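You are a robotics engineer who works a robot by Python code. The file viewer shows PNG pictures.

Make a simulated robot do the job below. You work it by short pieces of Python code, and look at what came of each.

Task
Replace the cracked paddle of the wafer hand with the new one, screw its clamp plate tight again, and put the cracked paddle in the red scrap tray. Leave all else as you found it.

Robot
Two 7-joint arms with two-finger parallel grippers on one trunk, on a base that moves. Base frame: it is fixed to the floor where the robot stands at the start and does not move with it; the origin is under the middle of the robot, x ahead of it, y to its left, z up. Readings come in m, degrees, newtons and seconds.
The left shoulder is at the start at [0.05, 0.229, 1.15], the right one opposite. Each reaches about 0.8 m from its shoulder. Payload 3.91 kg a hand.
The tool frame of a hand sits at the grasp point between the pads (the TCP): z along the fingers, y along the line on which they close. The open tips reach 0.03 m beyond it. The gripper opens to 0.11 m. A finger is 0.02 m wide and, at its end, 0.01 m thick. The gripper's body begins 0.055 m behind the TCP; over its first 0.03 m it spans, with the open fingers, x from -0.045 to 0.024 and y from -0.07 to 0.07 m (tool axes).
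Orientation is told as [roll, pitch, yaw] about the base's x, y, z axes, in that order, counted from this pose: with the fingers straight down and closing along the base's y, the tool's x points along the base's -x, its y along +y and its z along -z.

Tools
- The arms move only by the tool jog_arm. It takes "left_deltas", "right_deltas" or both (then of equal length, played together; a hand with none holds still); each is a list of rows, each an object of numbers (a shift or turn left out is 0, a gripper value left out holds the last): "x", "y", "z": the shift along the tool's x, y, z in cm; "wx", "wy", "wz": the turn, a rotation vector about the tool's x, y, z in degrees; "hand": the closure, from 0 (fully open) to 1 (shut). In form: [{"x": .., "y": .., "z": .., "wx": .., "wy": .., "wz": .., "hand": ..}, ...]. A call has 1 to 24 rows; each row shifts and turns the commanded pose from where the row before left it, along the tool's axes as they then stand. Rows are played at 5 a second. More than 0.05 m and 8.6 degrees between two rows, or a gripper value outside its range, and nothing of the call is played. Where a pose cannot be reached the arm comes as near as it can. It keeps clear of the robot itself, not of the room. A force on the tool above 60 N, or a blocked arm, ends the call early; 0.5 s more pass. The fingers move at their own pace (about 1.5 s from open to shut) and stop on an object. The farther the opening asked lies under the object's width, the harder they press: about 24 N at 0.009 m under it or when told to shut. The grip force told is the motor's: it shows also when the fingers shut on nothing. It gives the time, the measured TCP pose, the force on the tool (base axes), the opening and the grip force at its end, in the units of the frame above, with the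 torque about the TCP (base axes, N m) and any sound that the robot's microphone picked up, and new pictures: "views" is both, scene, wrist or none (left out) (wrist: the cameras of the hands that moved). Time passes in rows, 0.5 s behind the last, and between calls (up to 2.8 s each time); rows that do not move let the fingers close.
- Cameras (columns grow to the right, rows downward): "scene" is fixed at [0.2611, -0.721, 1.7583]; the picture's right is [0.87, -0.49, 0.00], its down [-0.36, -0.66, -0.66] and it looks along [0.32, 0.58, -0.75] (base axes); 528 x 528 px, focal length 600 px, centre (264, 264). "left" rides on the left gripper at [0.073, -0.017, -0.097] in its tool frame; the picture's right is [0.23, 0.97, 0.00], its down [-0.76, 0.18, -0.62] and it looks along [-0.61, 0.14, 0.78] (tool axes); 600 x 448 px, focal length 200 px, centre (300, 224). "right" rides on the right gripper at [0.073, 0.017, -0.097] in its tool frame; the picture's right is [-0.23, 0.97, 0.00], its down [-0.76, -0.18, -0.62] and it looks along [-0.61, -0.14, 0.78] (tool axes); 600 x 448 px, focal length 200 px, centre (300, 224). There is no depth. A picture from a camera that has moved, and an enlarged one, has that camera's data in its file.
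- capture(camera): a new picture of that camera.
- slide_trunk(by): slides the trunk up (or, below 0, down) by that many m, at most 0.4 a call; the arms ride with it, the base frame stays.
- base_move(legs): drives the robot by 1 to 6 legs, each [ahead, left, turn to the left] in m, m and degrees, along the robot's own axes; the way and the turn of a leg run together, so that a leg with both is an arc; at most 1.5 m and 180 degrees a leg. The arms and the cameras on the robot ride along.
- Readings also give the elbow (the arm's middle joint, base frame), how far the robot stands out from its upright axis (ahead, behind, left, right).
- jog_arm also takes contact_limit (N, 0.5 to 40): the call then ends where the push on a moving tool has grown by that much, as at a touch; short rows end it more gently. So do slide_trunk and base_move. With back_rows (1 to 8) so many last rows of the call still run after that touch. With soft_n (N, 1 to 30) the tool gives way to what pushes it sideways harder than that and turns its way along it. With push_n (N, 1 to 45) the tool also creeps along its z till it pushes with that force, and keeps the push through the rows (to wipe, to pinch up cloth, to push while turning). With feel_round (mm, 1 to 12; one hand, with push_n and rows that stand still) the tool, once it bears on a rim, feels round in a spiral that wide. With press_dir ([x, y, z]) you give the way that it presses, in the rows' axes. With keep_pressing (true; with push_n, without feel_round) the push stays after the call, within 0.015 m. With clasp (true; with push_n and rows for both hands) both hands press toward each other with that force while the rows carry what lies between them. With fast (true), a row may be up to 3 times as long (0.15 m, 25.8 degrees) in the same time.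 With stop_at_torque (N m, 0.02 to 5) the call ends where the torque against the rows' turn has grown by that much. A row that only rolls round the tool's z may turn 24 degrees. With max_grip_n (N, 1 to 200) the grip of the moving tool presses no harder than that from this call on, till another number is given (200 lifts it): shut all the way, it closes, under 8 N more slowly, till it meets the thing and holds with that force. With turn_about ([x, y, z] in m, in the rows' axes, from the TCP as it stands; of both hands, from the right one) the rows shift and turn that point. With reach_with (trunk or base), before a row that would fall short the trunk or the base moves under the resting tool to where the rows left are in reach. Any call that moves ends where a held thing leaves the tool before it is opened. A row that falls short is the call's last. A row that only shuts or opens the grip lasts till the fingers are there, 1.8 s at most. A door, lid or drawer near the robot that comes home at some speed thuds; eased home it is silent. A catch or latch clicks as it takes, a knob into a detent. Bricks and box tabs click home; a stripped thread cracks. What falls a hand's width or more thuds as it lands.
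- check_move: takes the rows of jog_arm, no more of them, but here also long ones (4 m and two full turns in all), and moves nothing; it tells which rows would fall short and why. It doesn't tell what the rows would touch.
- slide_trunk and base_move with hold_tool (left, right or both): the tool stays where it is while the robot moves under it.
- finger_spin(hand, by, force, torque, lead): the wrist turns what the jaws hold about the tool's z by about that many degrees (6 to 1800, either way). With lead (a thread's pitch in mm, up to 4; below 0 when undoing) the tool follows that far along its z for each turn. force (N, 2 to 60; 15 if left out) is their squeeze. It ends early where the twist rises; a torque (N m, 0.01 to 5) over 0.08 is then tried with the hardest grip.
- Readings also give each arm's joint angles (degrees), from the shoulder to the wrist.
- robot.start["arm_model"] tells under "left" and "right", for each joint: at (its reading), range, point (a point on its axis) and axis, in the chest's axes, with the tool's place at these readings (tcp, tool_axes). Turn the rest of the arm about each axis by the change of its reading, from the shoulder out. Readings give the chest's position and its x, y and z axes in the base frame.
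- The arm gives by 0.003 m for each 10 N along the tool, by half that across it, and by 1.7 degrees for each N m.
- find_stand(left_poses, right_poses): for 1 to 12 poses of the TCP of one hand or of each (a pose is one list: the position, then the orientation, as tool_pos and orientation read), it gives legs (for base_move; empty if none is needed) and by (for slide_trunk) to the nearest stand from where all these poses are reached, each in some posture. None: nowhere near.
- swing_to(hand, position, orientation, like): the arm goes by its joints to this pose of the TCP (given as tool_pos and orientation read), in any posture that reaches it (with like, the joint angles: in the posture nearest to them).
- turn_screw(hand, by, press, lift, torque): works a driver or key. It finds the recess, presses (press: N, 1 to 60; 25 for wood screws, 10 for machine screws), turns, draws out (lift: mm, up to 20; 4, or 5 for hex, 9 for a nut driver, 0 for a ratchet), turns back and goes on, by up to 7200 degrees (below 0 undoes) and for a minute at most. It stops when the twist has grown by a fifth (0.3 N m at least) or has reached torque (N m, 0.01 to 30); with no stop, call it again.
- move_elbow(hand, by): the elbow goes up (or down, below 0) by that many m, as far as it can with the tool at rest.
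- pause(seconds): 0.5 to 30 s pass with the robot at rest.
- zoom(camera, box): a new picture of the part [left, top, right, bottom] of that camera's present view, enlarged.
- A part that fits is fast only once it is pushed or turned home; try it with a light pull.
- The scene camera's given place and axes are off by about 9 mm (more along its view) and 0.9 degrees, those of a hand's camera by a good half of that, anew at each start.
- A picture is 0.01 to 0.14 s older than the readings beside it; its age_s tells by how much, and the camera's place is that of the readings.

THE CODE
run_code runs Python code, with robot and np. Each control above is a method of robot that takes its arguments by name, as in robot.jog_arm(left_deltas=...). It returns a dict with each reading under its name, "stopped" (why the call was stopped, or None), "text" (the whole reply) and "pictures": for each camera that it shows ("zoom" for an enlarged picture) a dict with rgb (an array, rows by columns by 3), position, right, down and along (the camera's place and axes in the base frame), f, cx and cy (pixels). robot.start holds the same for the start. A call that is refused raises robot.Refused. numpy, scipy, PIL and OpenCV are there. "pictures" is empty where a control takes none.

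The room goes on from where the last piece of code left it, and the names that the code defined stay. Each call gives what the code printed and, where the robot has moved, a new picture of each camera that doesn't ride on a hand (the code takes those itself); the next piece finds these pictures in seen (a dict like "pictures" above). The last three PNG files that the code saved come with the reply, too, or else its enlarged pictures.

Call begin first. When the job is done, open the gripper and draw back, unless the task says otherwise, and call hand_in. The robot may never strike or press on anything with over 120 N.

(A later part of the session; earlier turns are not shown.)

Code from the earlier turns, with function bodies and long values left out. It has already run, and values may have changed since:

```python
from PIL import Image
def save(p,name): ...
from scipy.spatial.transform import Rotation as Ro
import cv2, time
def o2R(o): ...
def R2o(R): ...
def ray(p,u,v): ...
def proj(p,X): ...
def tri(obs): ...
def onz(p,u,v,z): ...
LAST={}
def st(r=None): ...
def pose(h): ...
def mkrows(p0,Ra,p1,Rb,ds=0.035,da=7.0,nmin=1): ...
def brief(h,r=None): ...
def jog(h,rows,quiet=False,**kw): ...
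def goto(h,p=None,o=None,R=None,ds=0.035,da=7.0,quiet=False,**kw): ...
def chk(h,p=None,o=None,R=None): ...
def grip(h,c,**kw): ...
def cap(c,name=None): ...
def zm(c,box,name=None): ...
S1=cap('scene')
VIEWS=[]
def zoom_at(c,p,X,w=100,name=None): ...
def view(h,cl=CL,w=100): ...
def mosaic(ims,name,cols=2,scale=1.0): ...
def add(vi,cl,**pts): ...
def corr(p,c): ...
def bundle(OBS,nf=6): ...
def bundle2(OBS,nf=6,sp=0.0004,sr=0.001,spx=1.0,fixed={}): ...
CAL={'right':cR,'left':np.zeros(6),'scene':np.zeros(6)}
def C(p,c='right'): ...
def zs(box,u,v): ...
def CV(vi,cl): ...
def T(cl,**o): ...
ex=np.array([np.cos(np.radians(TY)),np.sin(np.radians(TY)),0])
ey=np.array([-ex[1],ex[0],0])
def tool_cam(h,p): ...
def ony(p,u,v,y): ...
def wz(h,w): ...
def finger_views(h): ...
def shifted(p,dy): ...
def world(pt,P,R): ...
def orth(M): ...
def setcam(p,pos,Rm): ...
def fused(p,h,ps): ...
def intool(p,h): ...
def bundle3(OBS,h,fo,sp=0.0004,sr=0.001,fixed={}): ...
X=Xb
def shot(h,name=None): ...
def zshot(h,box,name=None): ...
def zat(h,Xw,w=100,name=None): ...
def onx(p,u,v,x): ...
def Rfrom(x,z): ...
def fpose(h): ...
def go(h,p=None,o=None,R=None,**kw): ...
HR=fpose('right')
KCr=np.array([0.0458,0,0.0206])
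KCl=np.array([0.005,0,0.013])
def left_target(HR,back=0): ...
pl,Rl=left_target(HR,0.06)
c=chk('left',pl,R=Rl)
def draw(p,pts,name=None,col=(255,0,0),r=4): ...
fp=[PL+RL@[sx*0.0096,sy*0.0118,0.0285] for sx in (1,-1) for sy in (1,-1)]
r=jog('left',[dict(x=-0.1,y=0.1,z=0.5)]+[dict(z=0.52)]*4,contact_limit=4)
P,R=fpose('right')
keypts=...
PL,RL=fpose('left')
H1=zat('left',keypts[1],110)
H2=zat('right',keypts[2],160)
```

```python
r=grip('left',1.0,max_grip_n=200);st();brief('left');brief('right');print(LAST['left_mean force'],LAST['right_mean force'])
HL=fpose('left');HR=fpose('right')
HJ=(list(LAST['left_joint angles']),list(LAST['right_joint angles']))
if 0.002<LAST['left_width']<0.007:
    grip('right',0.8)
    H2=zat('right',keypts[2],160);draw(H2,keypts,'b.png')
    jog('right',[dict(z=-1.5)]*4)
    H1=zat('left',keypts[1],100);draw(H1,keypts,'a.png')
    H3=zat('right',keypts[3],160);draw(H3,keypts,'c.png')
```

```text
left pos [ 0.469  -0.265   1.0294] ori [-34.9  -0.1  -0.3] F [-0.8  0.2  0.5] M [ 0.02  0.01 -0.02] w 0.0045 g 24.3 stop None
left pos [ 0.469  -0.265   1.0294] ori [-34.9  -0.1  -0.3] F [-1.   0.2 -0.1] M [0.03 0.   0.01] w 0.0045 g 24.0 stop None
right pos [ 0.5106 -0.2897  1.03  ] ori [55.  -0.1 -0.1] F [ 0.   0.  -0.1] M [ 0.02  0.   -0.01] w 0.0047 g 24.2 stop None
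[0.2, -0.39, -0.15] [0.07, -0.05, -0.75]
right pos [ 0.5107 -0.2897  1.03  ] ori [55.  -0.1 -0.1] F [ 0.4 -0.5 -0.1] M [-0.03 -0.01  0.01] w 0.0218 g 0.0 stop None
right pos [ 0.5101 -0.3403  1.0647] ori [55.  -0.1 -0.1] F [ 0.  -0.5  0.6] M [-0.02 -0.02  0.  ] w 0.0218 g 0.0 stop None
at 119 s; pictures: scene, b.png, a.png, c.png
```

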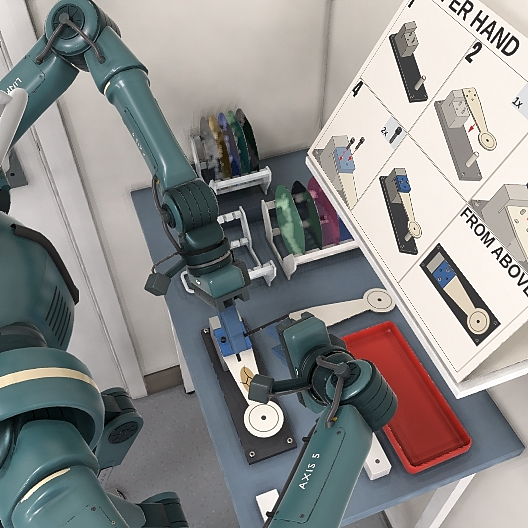

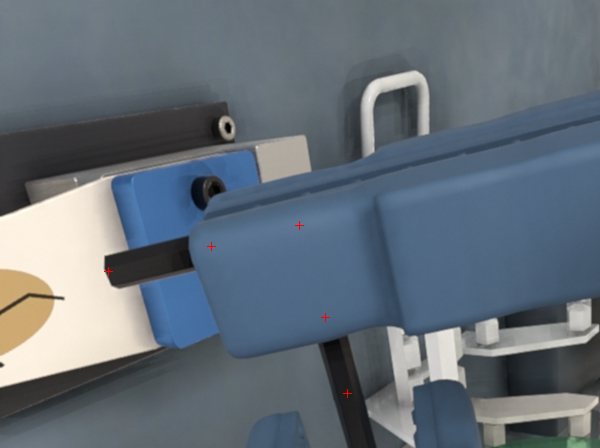

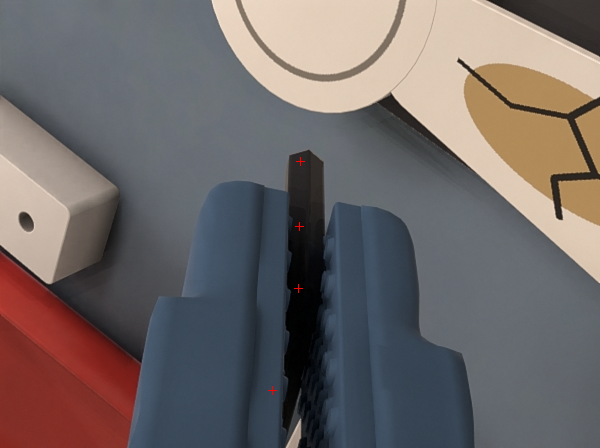

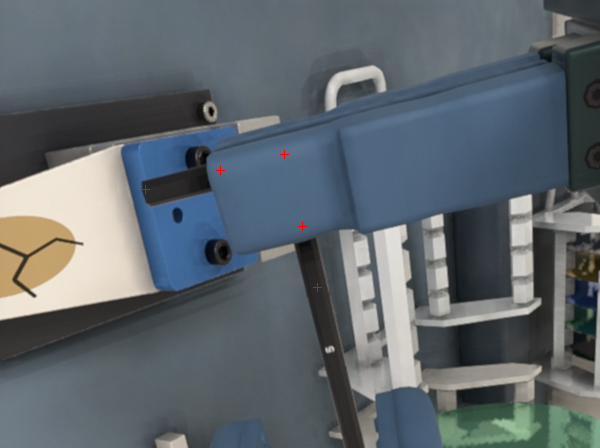

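```python
r=go('right',[0.50,-0.42,1.05],[10,0,0]);print(r['right_joint angles'])
r=go('left',[0.485,-0.21,1.03],[0,0,-9.4]);print(r['left_joint angles'],r['text'][-420:])
L1=shot('left','a.png')
S2=C(zm('scene',[170,200,290,320],'b.png'),'scene')
R1=shot('right','c.png')
```

```text
right pos [ 0.499  -0.4199  1.0512] ori [10.22  0.01  0.13] F [-0.17  0.35  0.33] M [ 0.01 -0.02 -0.01] w 0.0218 g 0.0 stop None
[-35.6, 110.1, 45.1, 117.8, -64.4, 82.5, -139.8]
left pos [ 0.4849 -0.2094  1.0299] ori [-0.18  0.1  -9.22] F [-0.16 -0.05 -0.28] M [0.01 0.01 0.02] w 0.0045 g 23.6 stop None
[127.7, -4.7, -113.6, 93.3, -50.1, 66.6, -108.0]  0.1
right_joint angles: [-35.7, 110.2, 45.2, 117.7, -64.2, 82.5, -139.9]
right_elbow: [0.2581, -0.6384, 1.2338]
left joints allow a turn about the tool's z of: [70.0, -160.0]
trunk travel left (down, up): [-0.367, 0.136]
robot x, y, heading: [0.1277, -0.1208, -0.1]
stands out: [0.419, 0.295, 0.295, 0.586]
chest position: [0.1289, -0.1193, 1.1472]
chest axes: [[1.0, 0.0, 0.0002], [0.0, 1.0, 0.0], [-0.0002, 0.0, 1.0]]
at 125 s; pictures: scene, a.png, b.png, c.png
```

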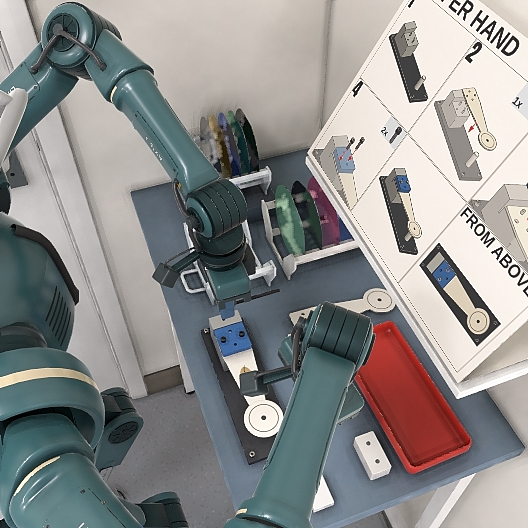

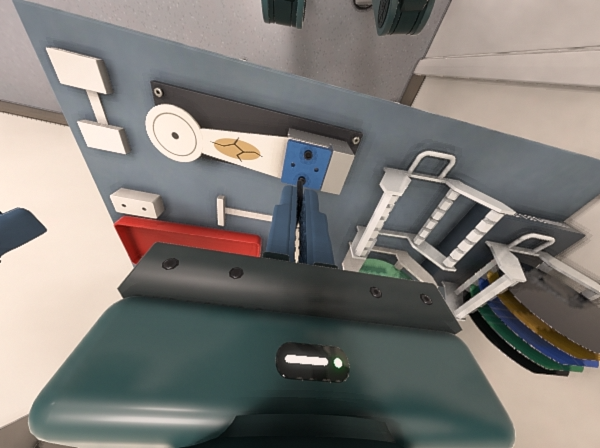

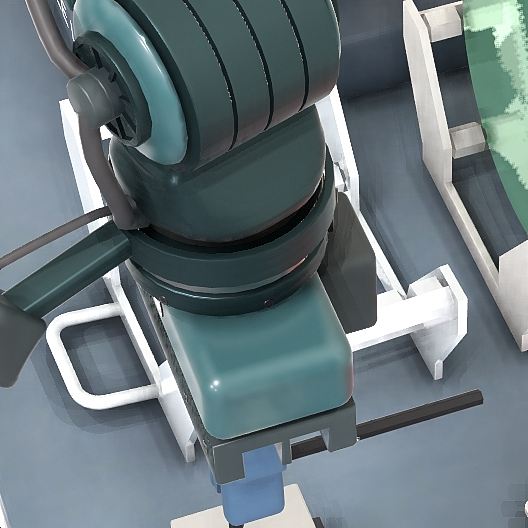

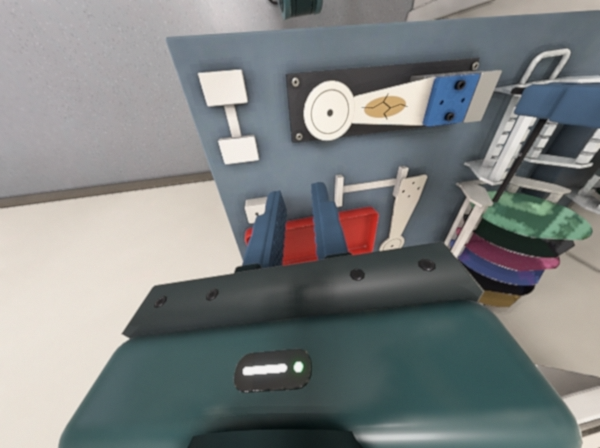

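```python
def VF(i,cl=None):
    V=VIEWS[i];return corr(fused(V['full'] if cl is None else V['z'][cl],V['h'],V['pose']),CAL[V['h']])
Sx=C(S1,'scene')
print('cassette near top',tri([(L1,390,187),(VF(1),411,104),(VF(0),484,162),(VF(12),399,176)]))
print('cassette2 near top',tri([(VF(2),561,183),(VF(11),458,133),(VF(13),517,128)]))
def ortho(p,cen,half=0.01,n=400,z=None):
    # top view in the table's axes: right = ex, up = ey
    g=(np.arange(n)+0.5)/n*2*half-half
    gx,gy=np.meshgrid(g,-g)
    Xw=np.array(cen)+gx[...,None]*ex+gy[...,None]*ey
    uv=proj(p,Xw.reshape(-1,3)).reshape(n,n,2).astype(np.float32)-0.5
    return cv2.remap(p['rgb'].astype(np.uint8),uv[...,0],uv[...,1],cv2.INTER_CUBIC)
def gam(im,g=0.5): return (255*(im/255.)**g).astype(np.uint8)
ims=[]
for k in('F1','F2'):
    for i in (1,9,10,13,15):
        ims.append(gam(ortho(VF(i,'clamp'),[X[k][0],X[k][1],0.9195],0.008,320)))
mosaic(ims,'a.png',cols=5)
```

```text
cassette near top (array([ 0.5144, -0.0941,  0.9202]), [array([2.6, 2.8]), array([-1.5,  0.3]), array([ 2.2, -0.7]), array([-2.3, -2.7])])
cassette2 near top (array([ 0.6686, -0.1017,  0.9061]), [array([5.8, 0.9]), array([-9.8,  5.2]), array([  0.5, -10.4])])
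at 125 s; pictures: a.png
```

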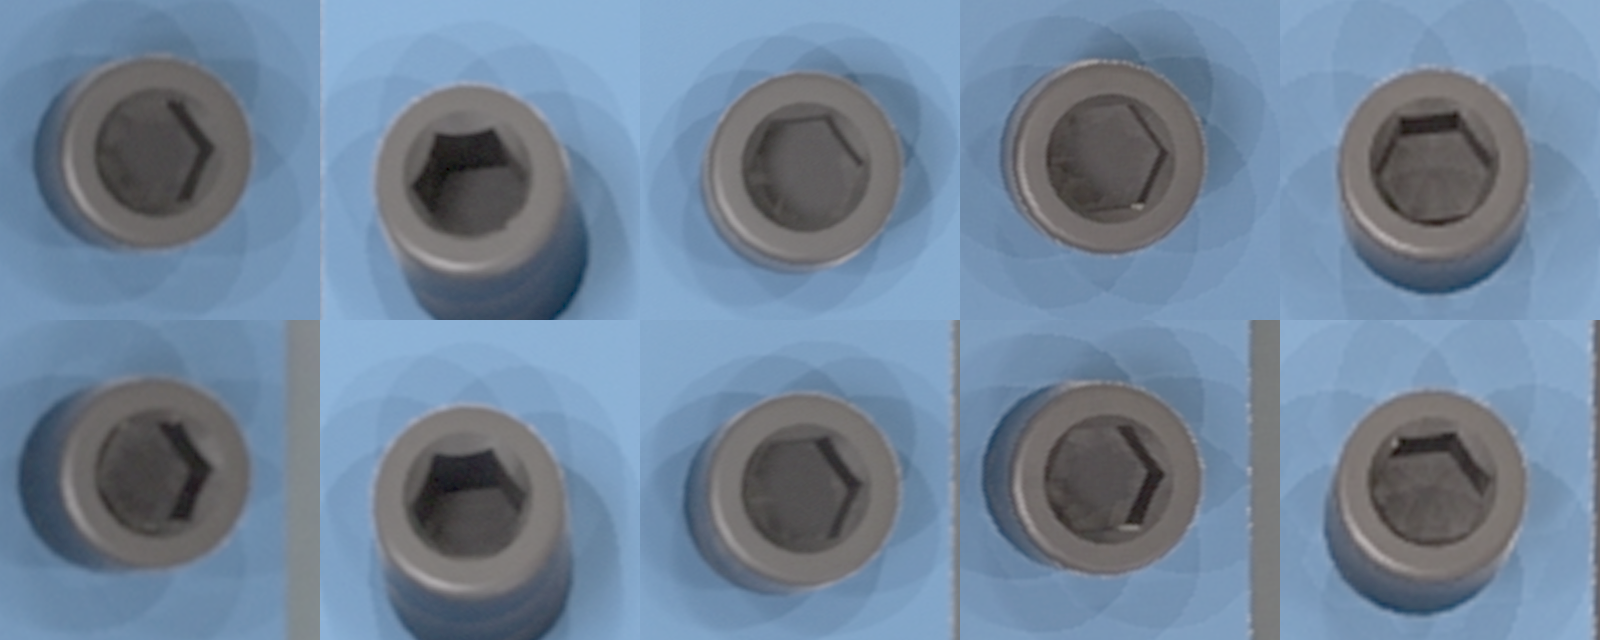

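```python
SC={'F1':np.array([0.4793,-0.2002,0.9195]),'F2':np.array([0.5110,-0.2053,0.9195])}
h1=intool(H1,'left');print('vertex',onz(h1,305,151,0.047), 'sides',onz(h1,289.5,155,0.047),onz(h1,324,163,0.047))
TIP=np.array([0.0052,0.0,0.047])
def over(k,yaw,dz,**kw):
    R=o2R([0,0,yaw]);return go('left',SC[k]+[0,0,dz]-R@TIP,R=R,**kw)
r=go('right',[0.54,-0.37,1.0],[45,0,0]);print(r['right_joint angles'])
over('F1',-4.4,0.02,ds=0.02)
over('F1',-4.4,0.003,ds=0.006,contact_limit=3)
def hexpts(c,R,r=0.00289): return [c+R@[r*np.cos(a),r*np.sin(a),0] for a in np.arange(6)*np.pi/3]
def circ(c,r,n=12): return [np.array(c)+[r*np.cos(a),r*np.sin(a),0] for a in np.arange(n)*2*np.pi/n]
def keylook(k,w=60):
    P,R=fpose('left');t=P+R@TIP
    a=zat('left',SC[k],w);b=zat('right',SC[k],w)
    for p in(a,b):p['raw']=p['rgb'];p['rgb']=gam(p['rgb'],0.6)
    mosaic([draw(p,hexpts(t,R)+circ(SC[k],0.005),r=2) for p in (a,b)],'a.png');print('tip',t-SC[k]);return a,b
a,b=keylook('F1')
```

```text
vertex [ 0.0067 -0.0003  0.047 ] sides [ 0.0056 -0.0023  0.047 ] [0.0055 0.0027 0.047 ]
right pos [ 0.5413 -0.3696  0.9993] ori [44.79 -0.04 -0.07] F [-0.13  0.12 -0.16] M [-0.04  0.    0.  ] w 0.0218 g 0.1 stop None
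[-56.2, 108.4, 47.4, 107.3, -38.7, 59.1, -166.4]
left pos [ 0.4844 -0.2001  0.9867] ori [-0.08  0.13 -4.55] F [-0.19  0.04  0.35] M [-0.01  0.    0.  ] w 0.0045 g 24.6 stop None
left pos [ 0.4841 -0.2003  0.97  ] ori [ 0.34 -0.08 -4.08] F [-0.25 -0.4  -0.04] M [-0.01  0.   -0.02] w 0.0045 g 23.9 stop None
tip [-0.0003  0.0006  0.0035]
at 133 s; pictures: scene, a.png
```

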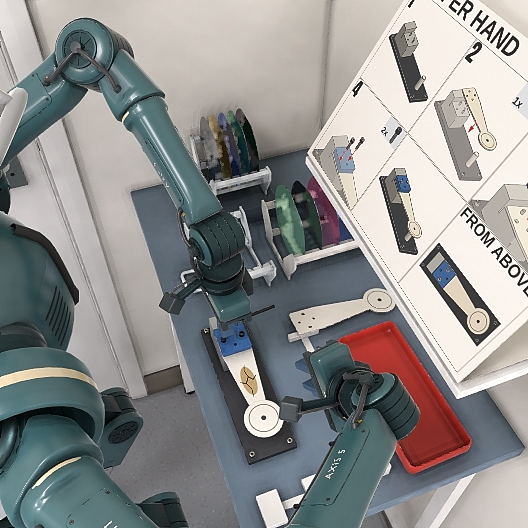

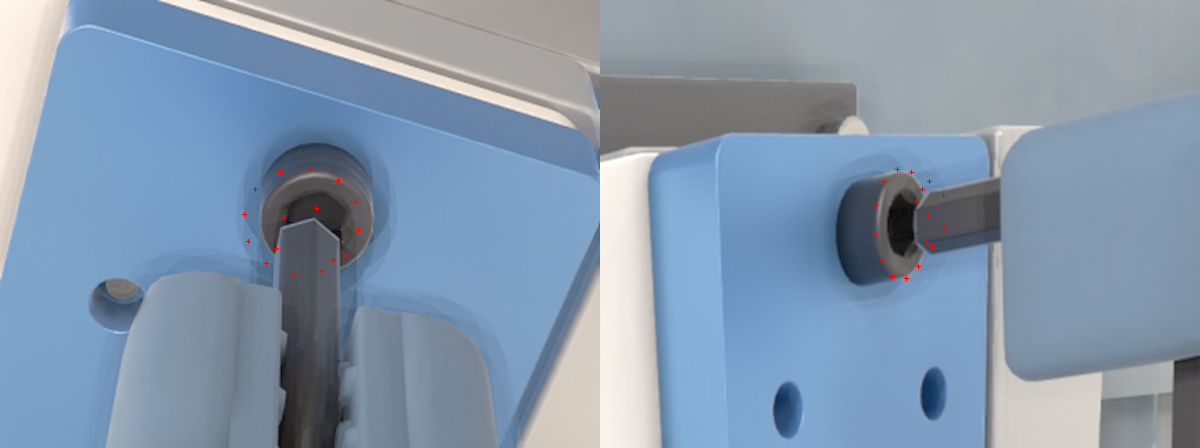

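```python
t_,e1=tri([(a,304,249),(b,326,222)]);s_,e2=tri([(a,317.5,219.5),(b,302,225)]);print(t_,s_,t_-s_,e1,e2)
al=intool(a,'left');
for dz in (0.003,0.0035,0.004): print(onz(al,304,249,0.047),onz(al,317.5,219.5,0.047+dz))
```

```text
[ 0.4798 -0.1999  0.9228] [ 0.4794 -0.1988  0.9185] [ 0.0004 -0.0012  0.0043] [array([-0.4, -3.3]), array([1.5, 2.2])] [array([0.1, 0.8]), array([-0.4, -0.6])]
[ 0.0042 -0.0001  0.047 ] [0.0057 0.0007 0.05  ]
[ 0.0042 -0.0001  0.047 ] [0.0054 0.0008 0.0505]
[ 0.0042 -0.0001  0.047 ] [0.0052 0.0008 0.051 ]
at 133 s; pictures: none, as the robot has not moved
```

```python
TIP=np.array([0.0047,0.0,0.047])
def rep(h):
    P,R=fpose(h);print(h,'pos',P,'ori',np.round(R2o(R),2),'F',np.array(LAST[h+'_mean force']),'M',np.array(LAST[h+'_moment']),'w',LAST[h+'_width'],'g',LAST[h+'_grasp_force'],'t',LAST['time_s']);return P,R
jog('left',[dict(x=0.06,y=0.1)],quiet=True)
r=jog('left',[dict(z=0.1)]*9,contact_limit=3);print(r['stopped'])
rep('left');a,b=keylook('F1')
```

```text
left pos [ 0.4847 -0.2002  0.9646] ori [ 0.3 -0.1 -4. ] F [ 0.4  0.  -0.3] M [-0.02 -0.02  0.06] w 0.0045 g 24.1 stop stopped in row 8 (left hand): the force on the tool changed by as much as was asked; the commanded pose now lies on the row's line, as far along as the tool got
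stopped in row 8 (left hand): the force on the tool changed by as much as was asked; the commanded pose now lies on the row's line, as far along as the tool got
left pos [ 0.4842 -0.2     0.9643] ori [ 0.35 -0.05 -4.1 ] F [ 0.18 -0.25 -0.5 ] M [-0.01  0.    0.03] w 0.0045 g 23.9 t 136.6
tip [ 0.0003  0.0008 -0.0022]
at 138 s; pictures: scene, a.png
```

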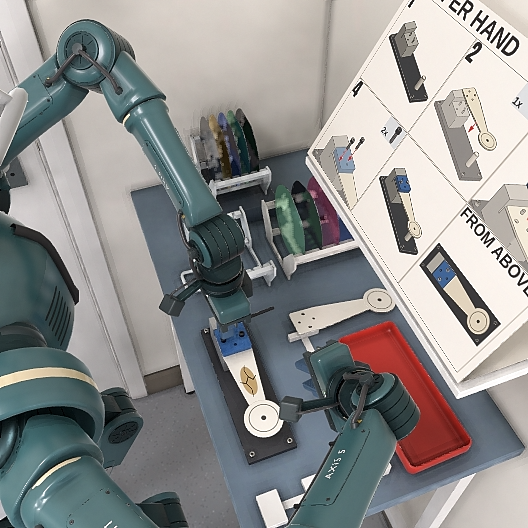

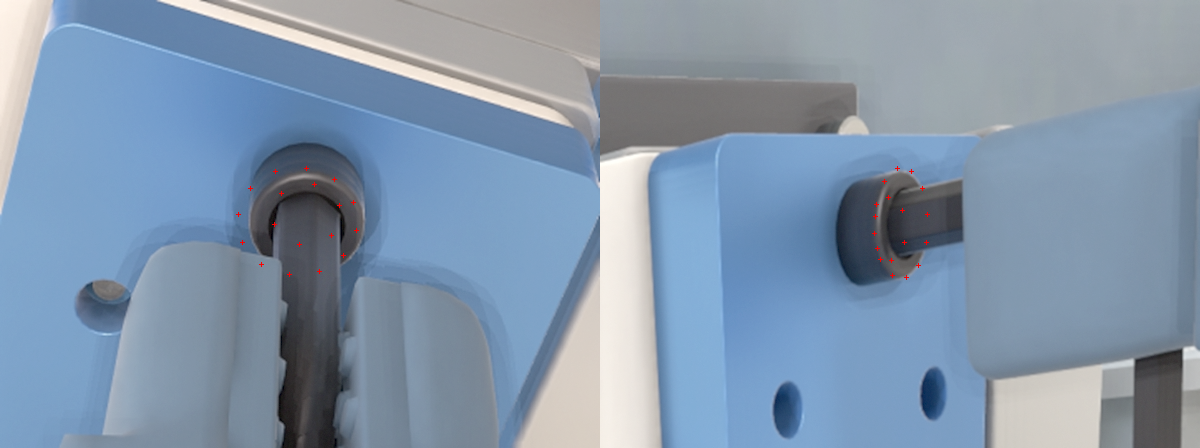

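```python
def FM(h,n=3):
    Fs=[];Ms=[]
    for i in range(n):
        st();Fs.append(LAST[h+'_mean force']);Ms.append(LAST[h+'_moment'])
    return np.mean(Fs,0),np.mean(Ms,0)
for i in range(8):
    jog('left',[dict(z=0.05)],quiet=True);F_,M_=FM('left',1);print(i,LAST['left_tool_pos'],F_,M_)
    if F_[2]>6: break
```

```text
0 [0.4848, -0.2001, 0.9648] [ 0.56 -0.24  0.1 ] [0.   0.   0.01]
1 [0.4852, -0.2012, 0.9646] [-0.13 -0.29  0.21] [ 0.01 -0.01  0.01]
2 [0.4852, -0.2012, 0.9646] [-0.05 -0.28 -0.57] [-0.04  0.02  0.01]
3 [0.4844, -0.2008, 0.9632] [ 0.33 -0.16  0.01] [0.   0.01 0.01]
4 [0.4843, -0.2008, 0.9632] [-0.42 -0.26  0.02] [-0.02 -0.01 -0.01]
5 [0.4844, -0.2008, 0.9631] [ 0.15 -0.29  2.28] [ 0.04  0.   -0.03]
6 [0.4843, -0.2008, 0.9631] [ 0.04 -0.03  2.61] [ 0.04  0.04 -0.03]
7 [0.4843, -0.2008, 0.963] [0.24 0.19 5.23] [0.03 0.02 0.01]
at 145 s; pictures: scene
```

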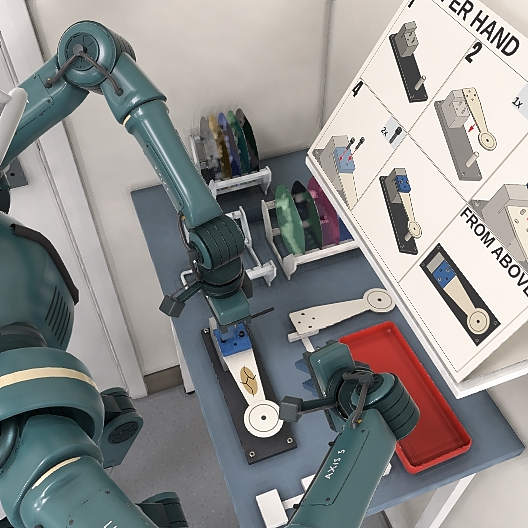

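```python
def twist(step,n,lim=2.5,wlim=0.0075,dz=0.0):
    log=[]
    for i in range(n):
        r=jog('left',[dict(wz=step,z=dz)],quiet=True,turn_about=list(map(float,TIP)));F_,M_=FM('left',1)
        M_=(M_+np.array(r['left_moment']))/2
        P,R=pose('left');T_=M_-np.cross(R@TIP,F_)
        print(i,np.array(LAST['left_tool_pos']),LAST['left_orientation'],'F',F_,'T',np.round(T_,2),'w',LAST['left_width'],LAST['left_grasp_force'],r['stopped'] or '', [l for l in r['text'].split('\n') if 'sound' in l or 'hear' in l])
        log.append((LAST['left_orientation'][2],T_[2]))
        if abs(T_[2])>lim or LAST['left_width']>wlim or r['stopped'] or np.hypot(*F_[:2])>15: break
    return log
lg=twist(-2.5,10)
a,b=keylook('F1')
```

```text
0 [ 0.4844 -0.2006  0.963 ] [0.3, 0.0, -1.6] F [-0.11  0.84  5.07] T [-0.02  0.02  0.01] w 0.0045 24.5  []
1 [ 0.4843 -0.2003  0.963 ] [0.2, -0.4, 0.9] F [-0.2   0.75  4.98] T [-0.03  0.01 -0.02] w 0.0045 24.0  []
2 [ 0.4836 -0.2007  0.9636] [0.2, -0.3, 3.4] F [-0.24  0.54  5.62] T [-0.01  0.01 -0.03] w 0.0045 24.0  []
3 [ 0.4836 -0.2005  0.9636] [0.1, -0.4, 5.7] F [-0.04  0.78  5.42] T [-0.02  0.01 -0.06] w 0.0045 24.6  []
4 [ 0.4836 -0.2002  0.9636] [0.1, -0.3, 8.1] F [0.1  0.56 5.21] T [ 0.04  0.01 -0.07] w 0.0045 23.4  []
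5 [ 0.4839 -0.1994  0.9611] [0.2, -0.4, 10.5] F [-0.15  0.93  5.76] T [ 0.01  0.   -0.08] w 0.0045 24.1  []
6 [ 0.4838 -0.1992  0.9611] [0.2, -0.4, 13.2] F [-0.12  0.81  4.88] T [-0.    0.01 -0.04] w 0.0045 23.9  []
7 [ 0.4846 -0.198   0.9628] [-0.1, -0.1, 15.4] F [-0.35  1.2   5.19] T [-0.01 -0.03 -0.06] w 0.0045 24.2  []
8 [ 0.4845 -0.1979  0.9628] [0.0, -0.3, 18.3] F [-0.7   0.6   5.31] T [ 0.04 -0.04 -0.06] w 0.0045 23.9  []
9 [ 0.4844 -0.1977  0.9628] [0.0, -0.3, 20.7] F [-0.9   0.57  5.2 ] T [ 0.02 -0.03 -0.04] w 0.0045 24.0  []
tip [ 0.001   0.0007 -0.0043]
at 156 s; pictures: scene, a.png
```

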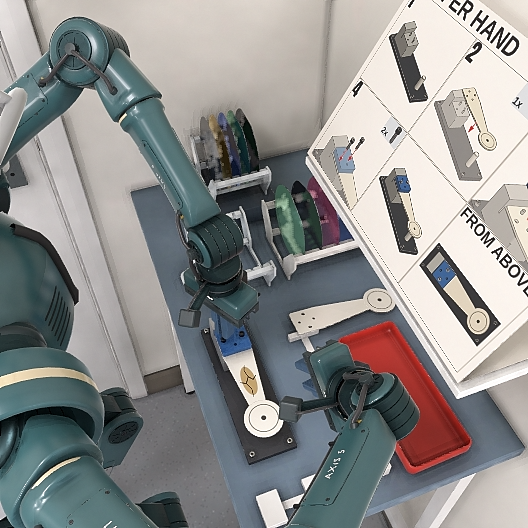

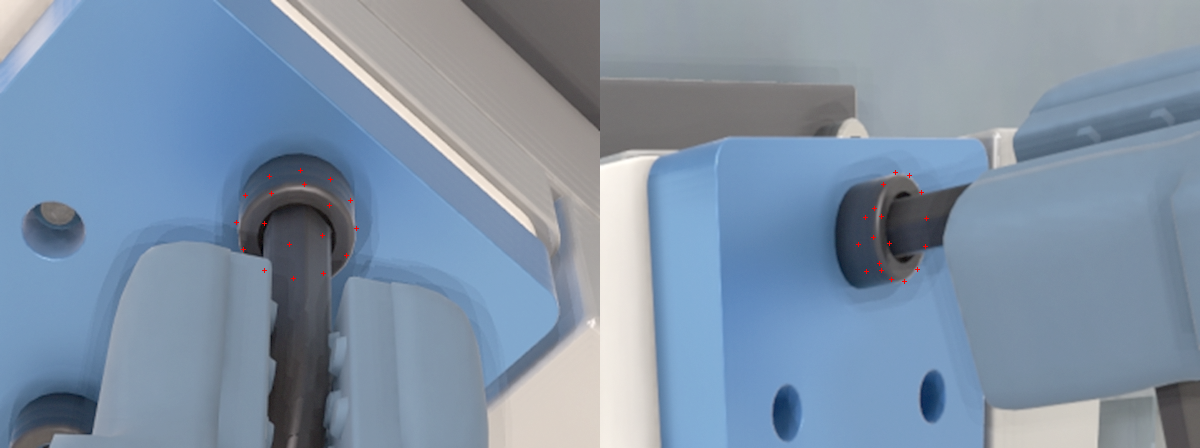

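```python
r=jog('left',[dict(wz=-2.5)]*3,turn_about=list(map(float,TIP)),stop_at_torque=0.15);print(r['text'][:700])
rep('left')
jog('left',[dict(z=-0.4)]*4)
def socket(k,z=None,h='left',half=0.008):
    c=SC[k].copy()
    if z is not None:c[2]=z
    p=zat(h,c,60);return gam(ortho(p,c,half,320))
mosaic([socket('F1'),socket('F2'),socket('F1',h='right'),socket('F2',h='right')],'a.png',cols=4)
```

```text
left pos [ 0.4829 -0.1987  0.9616] ori [ 0.1 -0.2 27.9] F [-2.3  0.6  4.4] M [ 0.05 -0.02 -0.05] w 0.0045 g 23.7 stop None
time_s: 157.1
left_tool_pos: [0.4829, -0.1987, 0.9616]
left_orientation: [0.1, -0.2, 27.9]
left_ft_force: [-2.3, 0.6, 4.4]
left_moment: [0.05, -0.02, -0.05]
left_width: 0.0045
left_grasp_force: 23.7
left_joint angles: [128.0, -9.9, -125.1, 97.3, -47.9, 52.4, -72.3]
left_elbow: [0.4239, 0.0381, 1.3223]
right_tool_pos: [0.5409, -0.3698, 0.9993]
right_orientation: [44.8, 0.0, -0.1]
right_ft_force: [-0.6, -0.2, -0.3]
right_moment: [0.01, 0.01, 0.02]
right_width: 0.0218
right_grasp_force: 0.0
right_joint angles: [-56.5, 108.4, 47.3, 107.2, -38.7, 59.0, -166.6]
right_elbow: [0.281, -0.637, 1.2012]
left joints allow a turn about the tool's z of: [110.0, -80.0]
trunk travel left (down, up): [-0.367,
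left pos [ 0.4835 -0.198   0.9624] ori [-0.02 -0.22 28.11] F [-0.8   0.7   5.59] M [ 0.03  0.02 -0.06] w 0.0045 g 24.4 t 157.6
left pos [ 0.4849 -0.1988  0.977 ] ori [-0.1 -0.2 28.2] F [-0.1 -0.4  0.4] M [0.02 0.02 0.02] w 0.0045 g 24.0 stop None
at 161 s; pictures: scene, a.png
```

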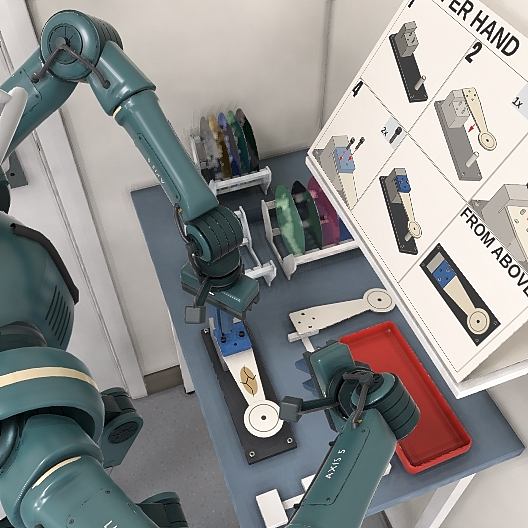

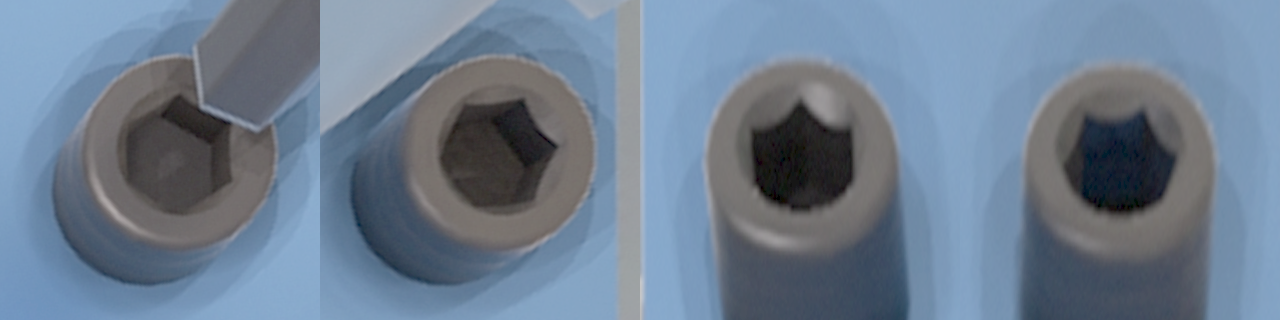

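```python
def push_to(h,f,n=12,step=0.05,show=True):
    for i in range(n):
        F_,M_=FM(h,1)
        if F_[2]>f: break
        jog(h,[dict(z=step)],quiet=True)
    if show: rep(h)
r=jog('left',[dict(z=0.3)]*4+[dict(z=0.1)]*2,contact_limit=4)
push_to('left',4.5)
lg=twist(3,16,lim=0.3)
```

```text
left pos [ 0.4842 -0.198   0.964 ] ori [-0.1 -0.2 28.1] F [-0.4  0.5 -0.3] M [-0.01 -0.01  0.  ] w 0.0045 g 24.6 stop stopped in row 6 (left hand): the force on the tool changed by as much as was asked; the commanded pose now lies on the row's line, as far along as the tool got
left pos [ 0.4843 -0.1971  0.9618] ori [-0.04 -0.23 28.15] F [-0.22  0.66  4.87] M [0.   0.05 0.  ] w 0.0045 g 24.2 t 171.3
0 [ 0.4846 -0.1974  0.9625] [-0.1, -0.2, 25.4] F [-0.1  -0.13  4.58] T [0.04 0.   0.02] w 0.0045 23.7  []
1 [ 0.4847 -0.1976  0.9625] [-0.2, -0.2, 22.4] F [0.11 0.33 4.58] T [0.02 0.02 0.03] w 0.0045 23.8  []
2 [ 0.4848 -0.1977  0.9625] [-0.2, -0.2, 19.6] F [ 0.16 -0.18  4.67] T [-0.    0.02 -0.01] w 0.0045 24.0  []
3 [ 0.4837 -0.1994  0.9621] [-0.3, -0.2, 16.6] F [ 0.12 -0.01  5.31] T [0.03 0.   0.02] w 0.0045 23.7  []
4 [ 0.4837 -0.1997  0.9621] [-0.3, -0.3, 13.5] F [ 0.59 -0.1   4.35] T [0.04 0.01 0.06] w 0.0045 23.6  []
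5 [ 0.4842 -0.1993  0.962 ] [0.0, 0.0, 10.5] F [-0.25 -0.11  4.79] T [ 0.01 -0.03  0.07] w 0.0045 24.2  []
6 [ 0.4842 -0.1995  0.962 ] [-0.1, -0.1, 7.5] F [ 0.07 -0.04  5.16] T [ 0.   -0.02  0.04] w 0.0045 24.5  []
7 [ 0.4842 -0.1997  0.962 ] [-0.2, -0.1, 4.6] F [-0.15 -0.11  4.66] T [ 0.02 -0.06  0.05] w 0.0045 23.8  []
8 [ 0.4841 -0.1991  0.9626] [0.0, -0.4, 1.6] F [0.24 0.07 4.02] T [-0.01 -0.02  0.06] w 0.0045 23.7  []
9 [ 0.4842 -0.1994  0.9626] [0.0, -0.3, -1.7] F [ 0.38 -0.06  4.26] T [-0.   -0.04  0.07] w 0.0045 23.2  []
10 [ 0.4841 -0.1995  0.9626] [-0.1, -0.3, -4.2] F [0.12 0.15 4.57] T [-0.02 -0.01  0.07] w 0.0045 23.8  []
11 [ 0.4842 -0.2004  0.9625] [-0.2, -0.3, -7.4] F [-0.14  0.28  4.48] T [-0.03 -0.01  0.06] w 0.0045 24.2  []
12 [ 0.484  -0.2009  0.9625] [0.1, -0.6, -10.3] F [0.47 0.47 4.61] T [-0.02  0.    0.07] w 0.0045 24.0  []
13 [ 0.4835 -0.2025  0.9622] [0.2, -0.2, -13.6] F [0.35 0.07 4.81] T [-0.07  0.01  0.11] w 0.0045 23.7  []
14 [ 0.4834 -0.2027  0.9622] [0.1, -0.4, -16.6] F [ 0.39 -0.23  4.51] T [-0.01  0.02  0.07] w 0.0045 23.9  []
15 [ 0.4835 -0.2029  0.9622] [0.1, -0.3, -19.3] F [0.4  0.22 4.68] T [-0.04 -0.04  0.11] w 0.0045 24.4  []
at 187 s; pictures: scene
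```

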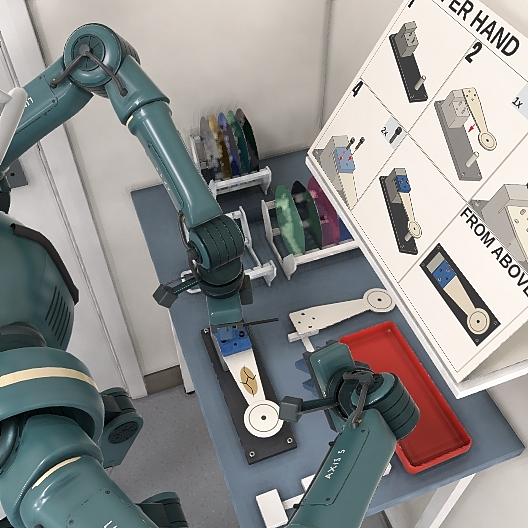

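```python
lg2=twist(3,12,lim=0.28)
```

```text
0 [ 0.4834 -0.203   0.9622] [-0.2, -0.3, -22.3] F [-0.2  -0.04  4.72] T [-0.04 -0.02  0.1 ] w 0.0045 23.9  []
1 [ 0.4832 -0.2024  0.9619] [0.2, -0.5, -25.4] F [0.34 0.39 4.93] T [-0.07  0.02  0.09] w 0.0045 24.0  []
2 [ 0.4831 -0.2025  0.9619] [0.2, -0.4, -28.3] F [ 0.34 -0.21  4.37] T [-0.04  0.04  0.1 ] w 0.0045 24.3  []
3 [ 0.483  -0.2027  0.9619] [0.1, -0.4, -31.6] F [-0.05  0.1   4.44] T [-0.04  0.01  0.09] w 0.0045 24.0  []
4 [ 0.4837 -0.2038  0.962 ] [0.1, -0.4, -34.3] F [0.16 0.27 4.94] T [-0.06 -0.01  0.15] w 0.0045 24.0  []
5 [ 0.4836 -0.2038  0.9621] [0.0, -0.4, -37.4] F [0.66 0.16 5.28] T [-0.05  0.04  0.16] w 0.0045 24.1  []
6 [ 0.4834 -0.2041  0.9621] [0.3, -0.4, -40.3] F [0.08 0.36 5.22] T [-0.1   0.02  0.13] w 0.0045 24.0  []
7 [ 0.4835 -0.2035  0.9619] [0.1, -0.4, -43.1] F [0.2  0.48 4.76] T [-0.08  0.03  0.17] w 0.0045 24.3  []
8 [ 0.4833 -0.2035  0.9619] [0.1, -0.5, -46.2] F [ 1.27 -0.95  4.05] T [-0.03  0.09  0.18] w 0.0045 24.1  []
9 [ 0.4832 -0.2038  0.9618] [0.0, -0.4, -49.4] F [0.39 0.46 4.74] T [-0.05  0.03  0.18] w 0.0046 23.7  []
10 [ 0.483  -0.204   0.9618] [0.1, -0.4, -52.3] F [0.51 0.18 5.01] T [-0.03  0.06  0.16] w 0.0046 24.8  []
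11 [ 0.4815 -0.204   0.9627] [0.3, -0.2, -55.4] F [0.25 0.29 5.26] T [-0.12  0.07  0.22] w 0.0046 24.0  []
at 199 s; pictures: scene
```

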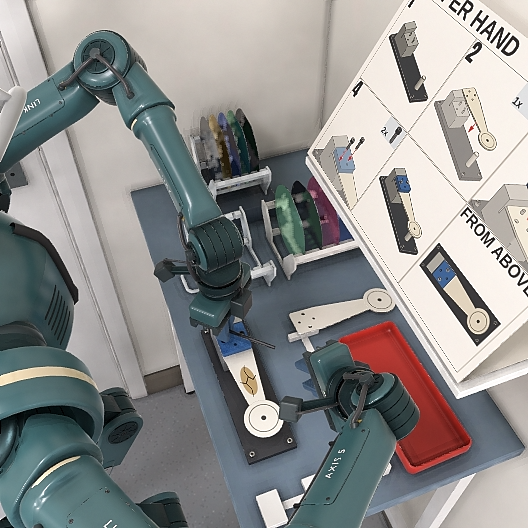

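```python
go('right',[0.54,-0.42,1.02],[40,0,0])
tb=list(map(float,TIP))
r=jog('left',[dict(wz=-5,z=-0.0014)]*24,turn_about=tb,stop_at_torque=0.6);rep('left')
r=jog('left',[dict(wz=-5,z=-0.0014)]*6,turn_about=tb,stop_at_torque=0.6);rep('left');print(FM('left'))
jog('left',[dict(wz=4)],turn_about=tb)
jog('left',[dict(z=-0.4)]*4)
over('F2',-4.4,0.012)
over('F2',-4.4,0.003,ds=0.006,contact_limit=3)
a,b=keylook('F2')
```

```text
right pos [ 0.5405 -0.421   1.0203] ori [40.16 -0.05 -0.06] F [ 0.28  0.13 -0.28] M [ 0.01 -0.01  0.  ] w 0.0218 g 0.1 stop None
left pos [ 0.4812 -0.1956  0.9619] ori [ 0.1 -0.1 64.3] F [0.1 1.5 5.8] M [ 0.04  0.05 -0.04] w 0.0045 g 23.6 stop None
left pos [ 0.4817 -0.1956  0.962 ] ori [-0.22 -0.25 64.31] F [0.07 0.4  6.  ] M [-0.01  0.02  0.  ] w 0.0045 g 24.2 t 206.9
left pos [ 0.4794 -0.1945  0.9623] ori [-0.2  0.3 94.5] F [-0.6  0.1  5.7] M [ 0.01  0.   -0.01] w 0.0045 g 24.1 stop None
left pos [ 0.479  -0.1946  0.962 ] ori [-0.19  0.25 94.5 ] F [-0.41  0.72  5.41] M [ 0.    0.01 -0.01] w 0.0045 g 24.2 t 209.0
(array([-0.2233,  0.3867,  5.2633]), array([-0.01  ,  0.0267, -0.0233]))
left pos [ 0.4796 -0.1945  0.9623] ori [-0.3  0.2 90.5] F [-0.2 -0.5  4.5] M [-0.03  0.    0.  ] w 0.0045 g 24.1 stop None
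left pos [ 0.4783 -0.1952  0.9765] ori [-0.3  0.2 90.3] F [ 0.3 -0.5 -0.5] M [-0.05  0.02 -0.01] w 0.0045 g 23.8 stop None
left pos [ 0.5158 -0.2064  0.9785] ori [-0.04  0.09 -4.43] F [ 0.    0.46 -0.09] M [-0.02  0.   -0.02] w 0.0045 g 24.1 stop None
left pos [ 0.5167 -0.2057  0.97  ] ori [ 0.03  0.08 -4.34] F [-0.21 -0.04  0.14] M [0.01 0.02 0.01] w 0.0045 g 24.0 stop None
tip [ 0.0011 -0.      0.0035]
at 220 s; pictures: scene, a.png
```

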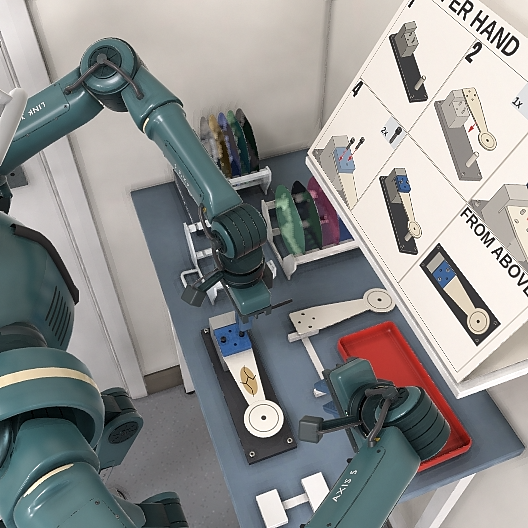

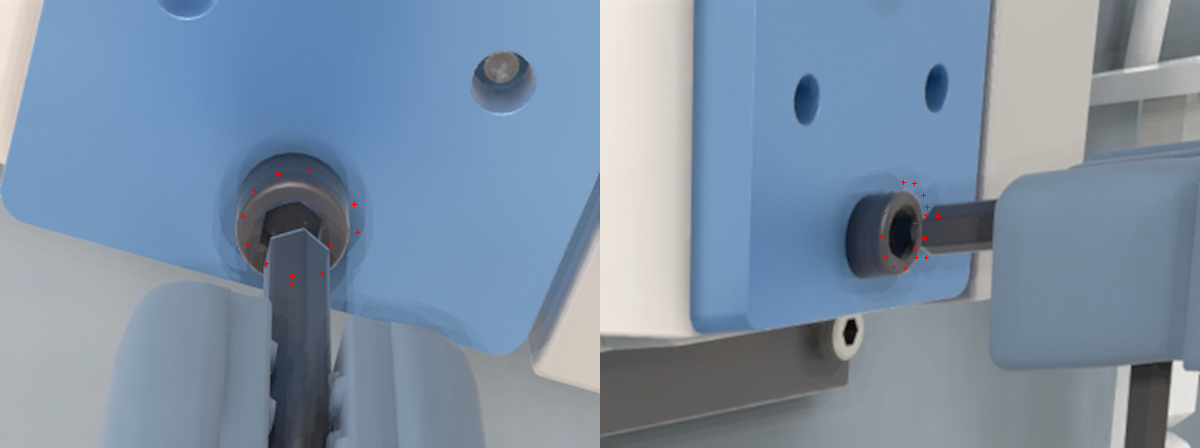

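```python
al=intool(a,'left');d=onz(al,293.5,229,0.0512)-onz(al,294,259,0.047);print(d)
t_,e1=tri([(a,294,259),(b,330,230)]);s_,e2=tri([(a,293.5,229),(b,302,233)]);print(t_-s_)
jog('left',[dict(x=float(d[0]*70),y=float(d[1]*100))],quiet=True)
r=jog('left',[dict(z=0.1)]*8,contact_limit=4)
push_to('left',4.5)
P,R=pose('left')
if P[2]<0.9640:
    lg=twist(-4,4)
    r=jog('left',[dict(wz=-5,z=-0.0014)]*18,turn_about=tb,stop_at_torque=0.6);rep('left')
    jog('left',[dict(wz=4)],turn_about=tb)
    jog('left',[dict(z=-0.4)]*4)
    mosaic([socket('F1'),socket('F2'),socket('F1',h='right'),socket('F2',h='right')],'a.png',cols=4)
```

```text
[ 0.0007 -0.0002  0.0042]
[0.0003 0.0001 0.0045]
left pos [ 0.5166 -0.2059  0.963 ] ori [ 0.  -0.1 -4.3] F [ 1.8 -0.8  0.9] M [-0.04 -0.1   0.01] w 0.0045 g 24.6 stop None
left pos [ 0.5163 -0.2052  0.9626] ori [ 0.09 -0.01 -4.35] F [0.75 0.   4.74] M [ 0.02  0.   -0.01] w 0.0045 g 24.2 t 225.8
0 [ 0.5169 -0.2058  0.9627] [0.1, 0.1, -0.4] F [0.86 0.82 4.72] T [-0.03  0.01  0.  ] w 0.0045 24.0  []
1 [ 0.517  -0.2054  0.9627] [0.2, 0.1, 3.5] F [0.7  0.42 2.83] T [0.   0.01 0.01] w 0.0045 24.7  []
2 [ 0.5156 -0.2045  0.962 ] [0.1, -0.3, 7.7] F [ 2.21 -0.22  2.76] T [-0.    0.02 -0.08] w 0.0045 24.2  []
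3 [ 0.5155 -0.2042  0.962 ] [0.1, -0.2, 11.3] F [ 2.45 -0.47  3.08] T [ 0.    0.03 -0.06] w 0.0045 24.0  []
left pos [ 0.511  -0.2009  0.9624] ori [ -0.1   0.2 101.3] F [ 1.7 -0.5  2.2] M [-0.07 -0.07 -0.03] w 0.0045 g 24.3 stop None
left pos [ 0.5107 -0.2004  0.9624] ori [ -0.2    0.2  101.32] F [ 1.04 -0.91  2.66] M [-0.07 -0.06 -0.01] w 0.0045 g 24.3 t 234.5
left pos [ 0.5113 -0.2011  0.9625] ori [-0.2 -0.2 97.8] F [1.6 0.  3.2] M [-0.06 -0.06  0.  ] w 0.0045 g 24.3 stop None
left pos [ 0.5109 -0.2004  0.9767] ori [-0.2 -0.3 97.5] F [ 0.4 -0.8 -0.8] M [-0.02 -0.01  0.01] w 0.0045 g 24.4 stop None
at 238 s; pictures: scene, a.png
```

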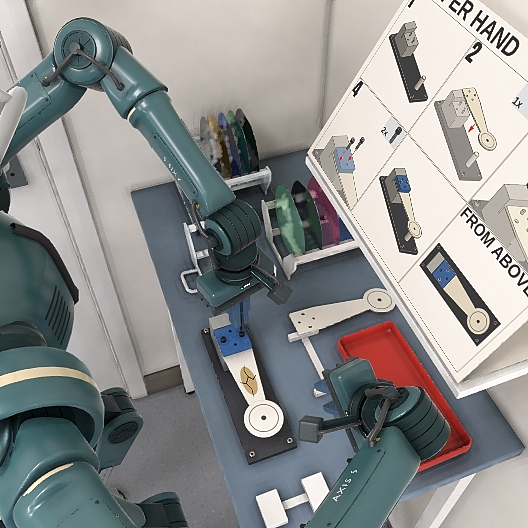

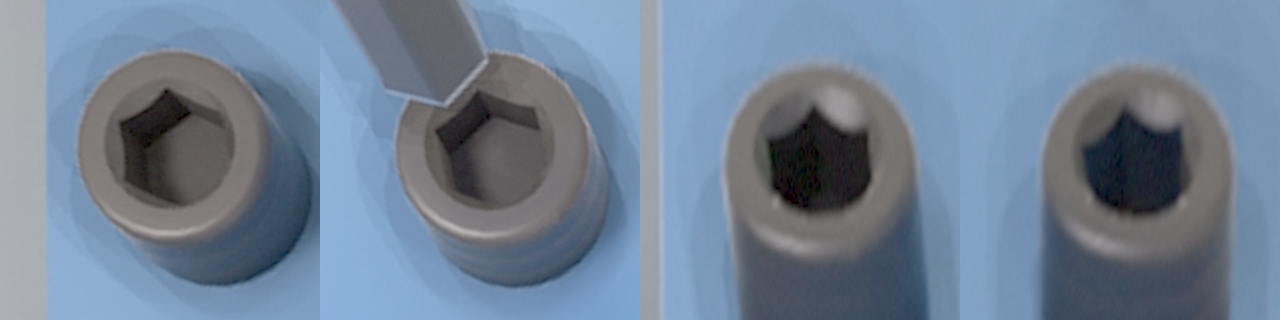

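```python
go('left',[0.50,-0.19,1.06],[0,0,70])
r=go('left',[0.44,0.02,1.12],[0,0,20]);print(r['left_joint angles'],r['left_elbow'])
LPARK=fpose('left')
go('right',[0.52,-0.36,1.04],[0,0,-40])
r=go('right',[0.4793,-0.2002,1.0],[0,0,-99.4]);print(r['right_joint angles'],r['right_elbow'])
grip('right',1-0.018/0.11)
go('right',[0.4793,-0.2002,0.955],[0,0,-99.4],ds=0.015)
a=zat('right',SC['F1'],100);draw(a,circ(SC['F1'],0.005)+circ(SC['F2'],0.005),'a.png',r=2)
```

```text
left pos [ 0.4998 -0.1908  1.0607] ori [-0.09 -0.07 70.12] F [0.17 0.04 0.14] M [-0.04  0.02  0.  ] w 0.0045 g 24.3 stop None
left pos [ 0.4579 -0.0497  1.1008] ori [-0.02  0.01 35.56] F [-0.17  0.32  0.05] M [ 0.01  0.01 -0.01] w 0.0045 g 24.0 stop stopped in row 7 (left hand): the arm was blocked (forearm on something outside); the commanded pose is now the measured one
[132.6, 28.8, -106.6, 117.7, -54.4, 79.3, -64.5] [0.3878, 0.2441, 1.3356]
right pos [ 0.5209 -0.3614  1.0401] ori [ -0.03  -0.1  -39.86] F [ 0.06  0.17 -0.01] M [-0.01  0.02 -0.03] w 0.0218 g 0.1 stop None
right pos [ 0.4816 -0.2125  1.0042] ori [  0.19   0.34 -95.49] F [ 0.13 -0.08 -0.43] M [ 0.02  0.01 -0.01] w 0.0218 g 0.0 stop None
[-65.7, 147.0, 73.3, 121.2, -74.2, 77.1, -0.8] [0.4296, -0.5019, 1.2567]
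right pos [ 0.4823 -0.2122  1.0036] ori [  0.2   0.3 -95.5] F [-0.1  0.1 -0.7] M [0.   0.01 0.  ] w 0.0177 g 0.1 stop None
right pos [ 0.4809 -0.2127  0.998 ] ori [  0.02   0.38 -96.11] F [ 0.25 -0.02  0.26] M [-0.04  0.03 -0.01] w 0.0177 g 0.0 stop None
at 253 s; pictures: scene, a.png
```

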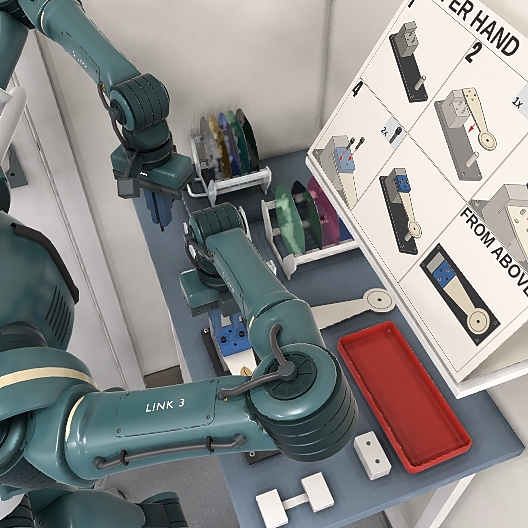

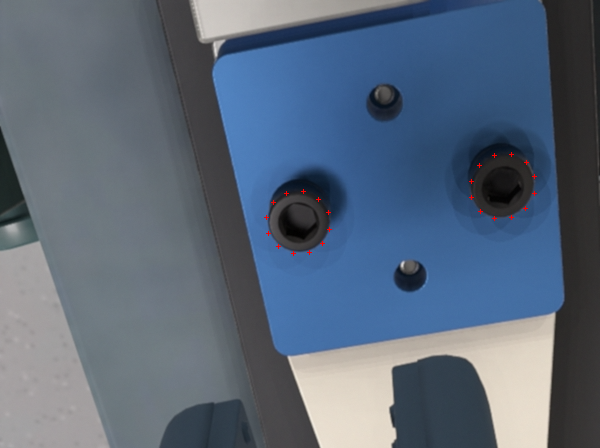

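```python
r=robot.move_elbow(hand='left',by=0.08);st(r);print(r['text'])
Lw=shot('left','a.png')
AM=robot.start['arm_model']
def FK(h,q):
    m=AM[h];T=np.eye(4);pts=[]
    for i in range(7):
        ax=np.array(m['axis'][i]);ax=ax/np.linalg.norm(ax);pt=np.array(m['point'][i])
        pts.append(T[:3,:3]@pt+T[:3,3])
        Rm=Ro.from_rotvec(ax*np.radians(q[i]-m['at'][i])).as_matrix();A=np.eye(4);A[:3,:3]=Rm;A[:3,3]=pt-Rm@pt;T=T@A
    return T[:3,:3]@m['tcp']+T[:3,3],T[:3,:3]@orth(np.array(m['tool_axes']).T),np.array(pts)
CH=np.array(LAST['chest position'])
for h in('left','right'):
    p,R,pts=FK(h,LAST[h+'_joint angles']);print(p+CH,R2o(R),pts[3]+CH,LAST[h+'_tool_pos'],LAST[h+'_elbow'])
```

```text
time_s: 253.7
left_tool_pos: [0.4582, -0.0498, 1.1008]
left_orientation: [-0.2, 0.0, 35.7]
left_ft_force: [0.0, 0.6, -0.6]
left_moment: [-0.02, 0.02, -0.01]
left_width: 0.0045
left_grasp_force: 23.8
left_joint angles: [154.1, 18.0, -129.8, 117.7, -35.3, 62.7, -81.7]
left_elbow: [0.3228, 0.19, 1.4141]
right_tool_pos: [0.4809, -0.211, 0.9983]
right_orientation: [0.3, 0.3, -96.1]
right_ft_force: [-0.1, 0.5, 0.0]
right_moment: [-0.01, -0.02, -0.02]
right_width: 0.0177
right_grasp_force: 0.0
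right_joint angles: [-66.1, 146.9, 72.4, 121.6, -75.0, 76.2, -0.3]
right_elbow: [0.4268, -0.5021, 1.2539]
the left forearm leant on something, up to 22 N
trunk travel left (down, up): [-0.369, 0.134]
robot x, y, heading: [0.1277, -0.1208, -0.1]
stands out: [0.41, 0.295, 0.376, 0.448]
chest position: [0.1282, -0.1195, 1.149]
chest axes: [[1.0, 0.0, 0.0004], [0.0, 1.0, 0.0006], [-0.0004, -0.0006, 1.0]]
stops so far: 1
[ 0.4575 -0.0476  1.1006] [-0.1467  0.0026 35.7215] [0.3213 0.1917 1.4125] [0.4588, -0.0481, 1.1008] [0.3193, 0.1897, 1.4143]
[ 0.4805 -0.2115  0.9979] [  0.1796   0.2868 -96.0544] [ 0.428  -0.5013  1.2529] [0.4812, -0.2106, 0.9983] [0.4268, -0.5021, 1.2539]
at 254 s; pictures: scene, a.png
```

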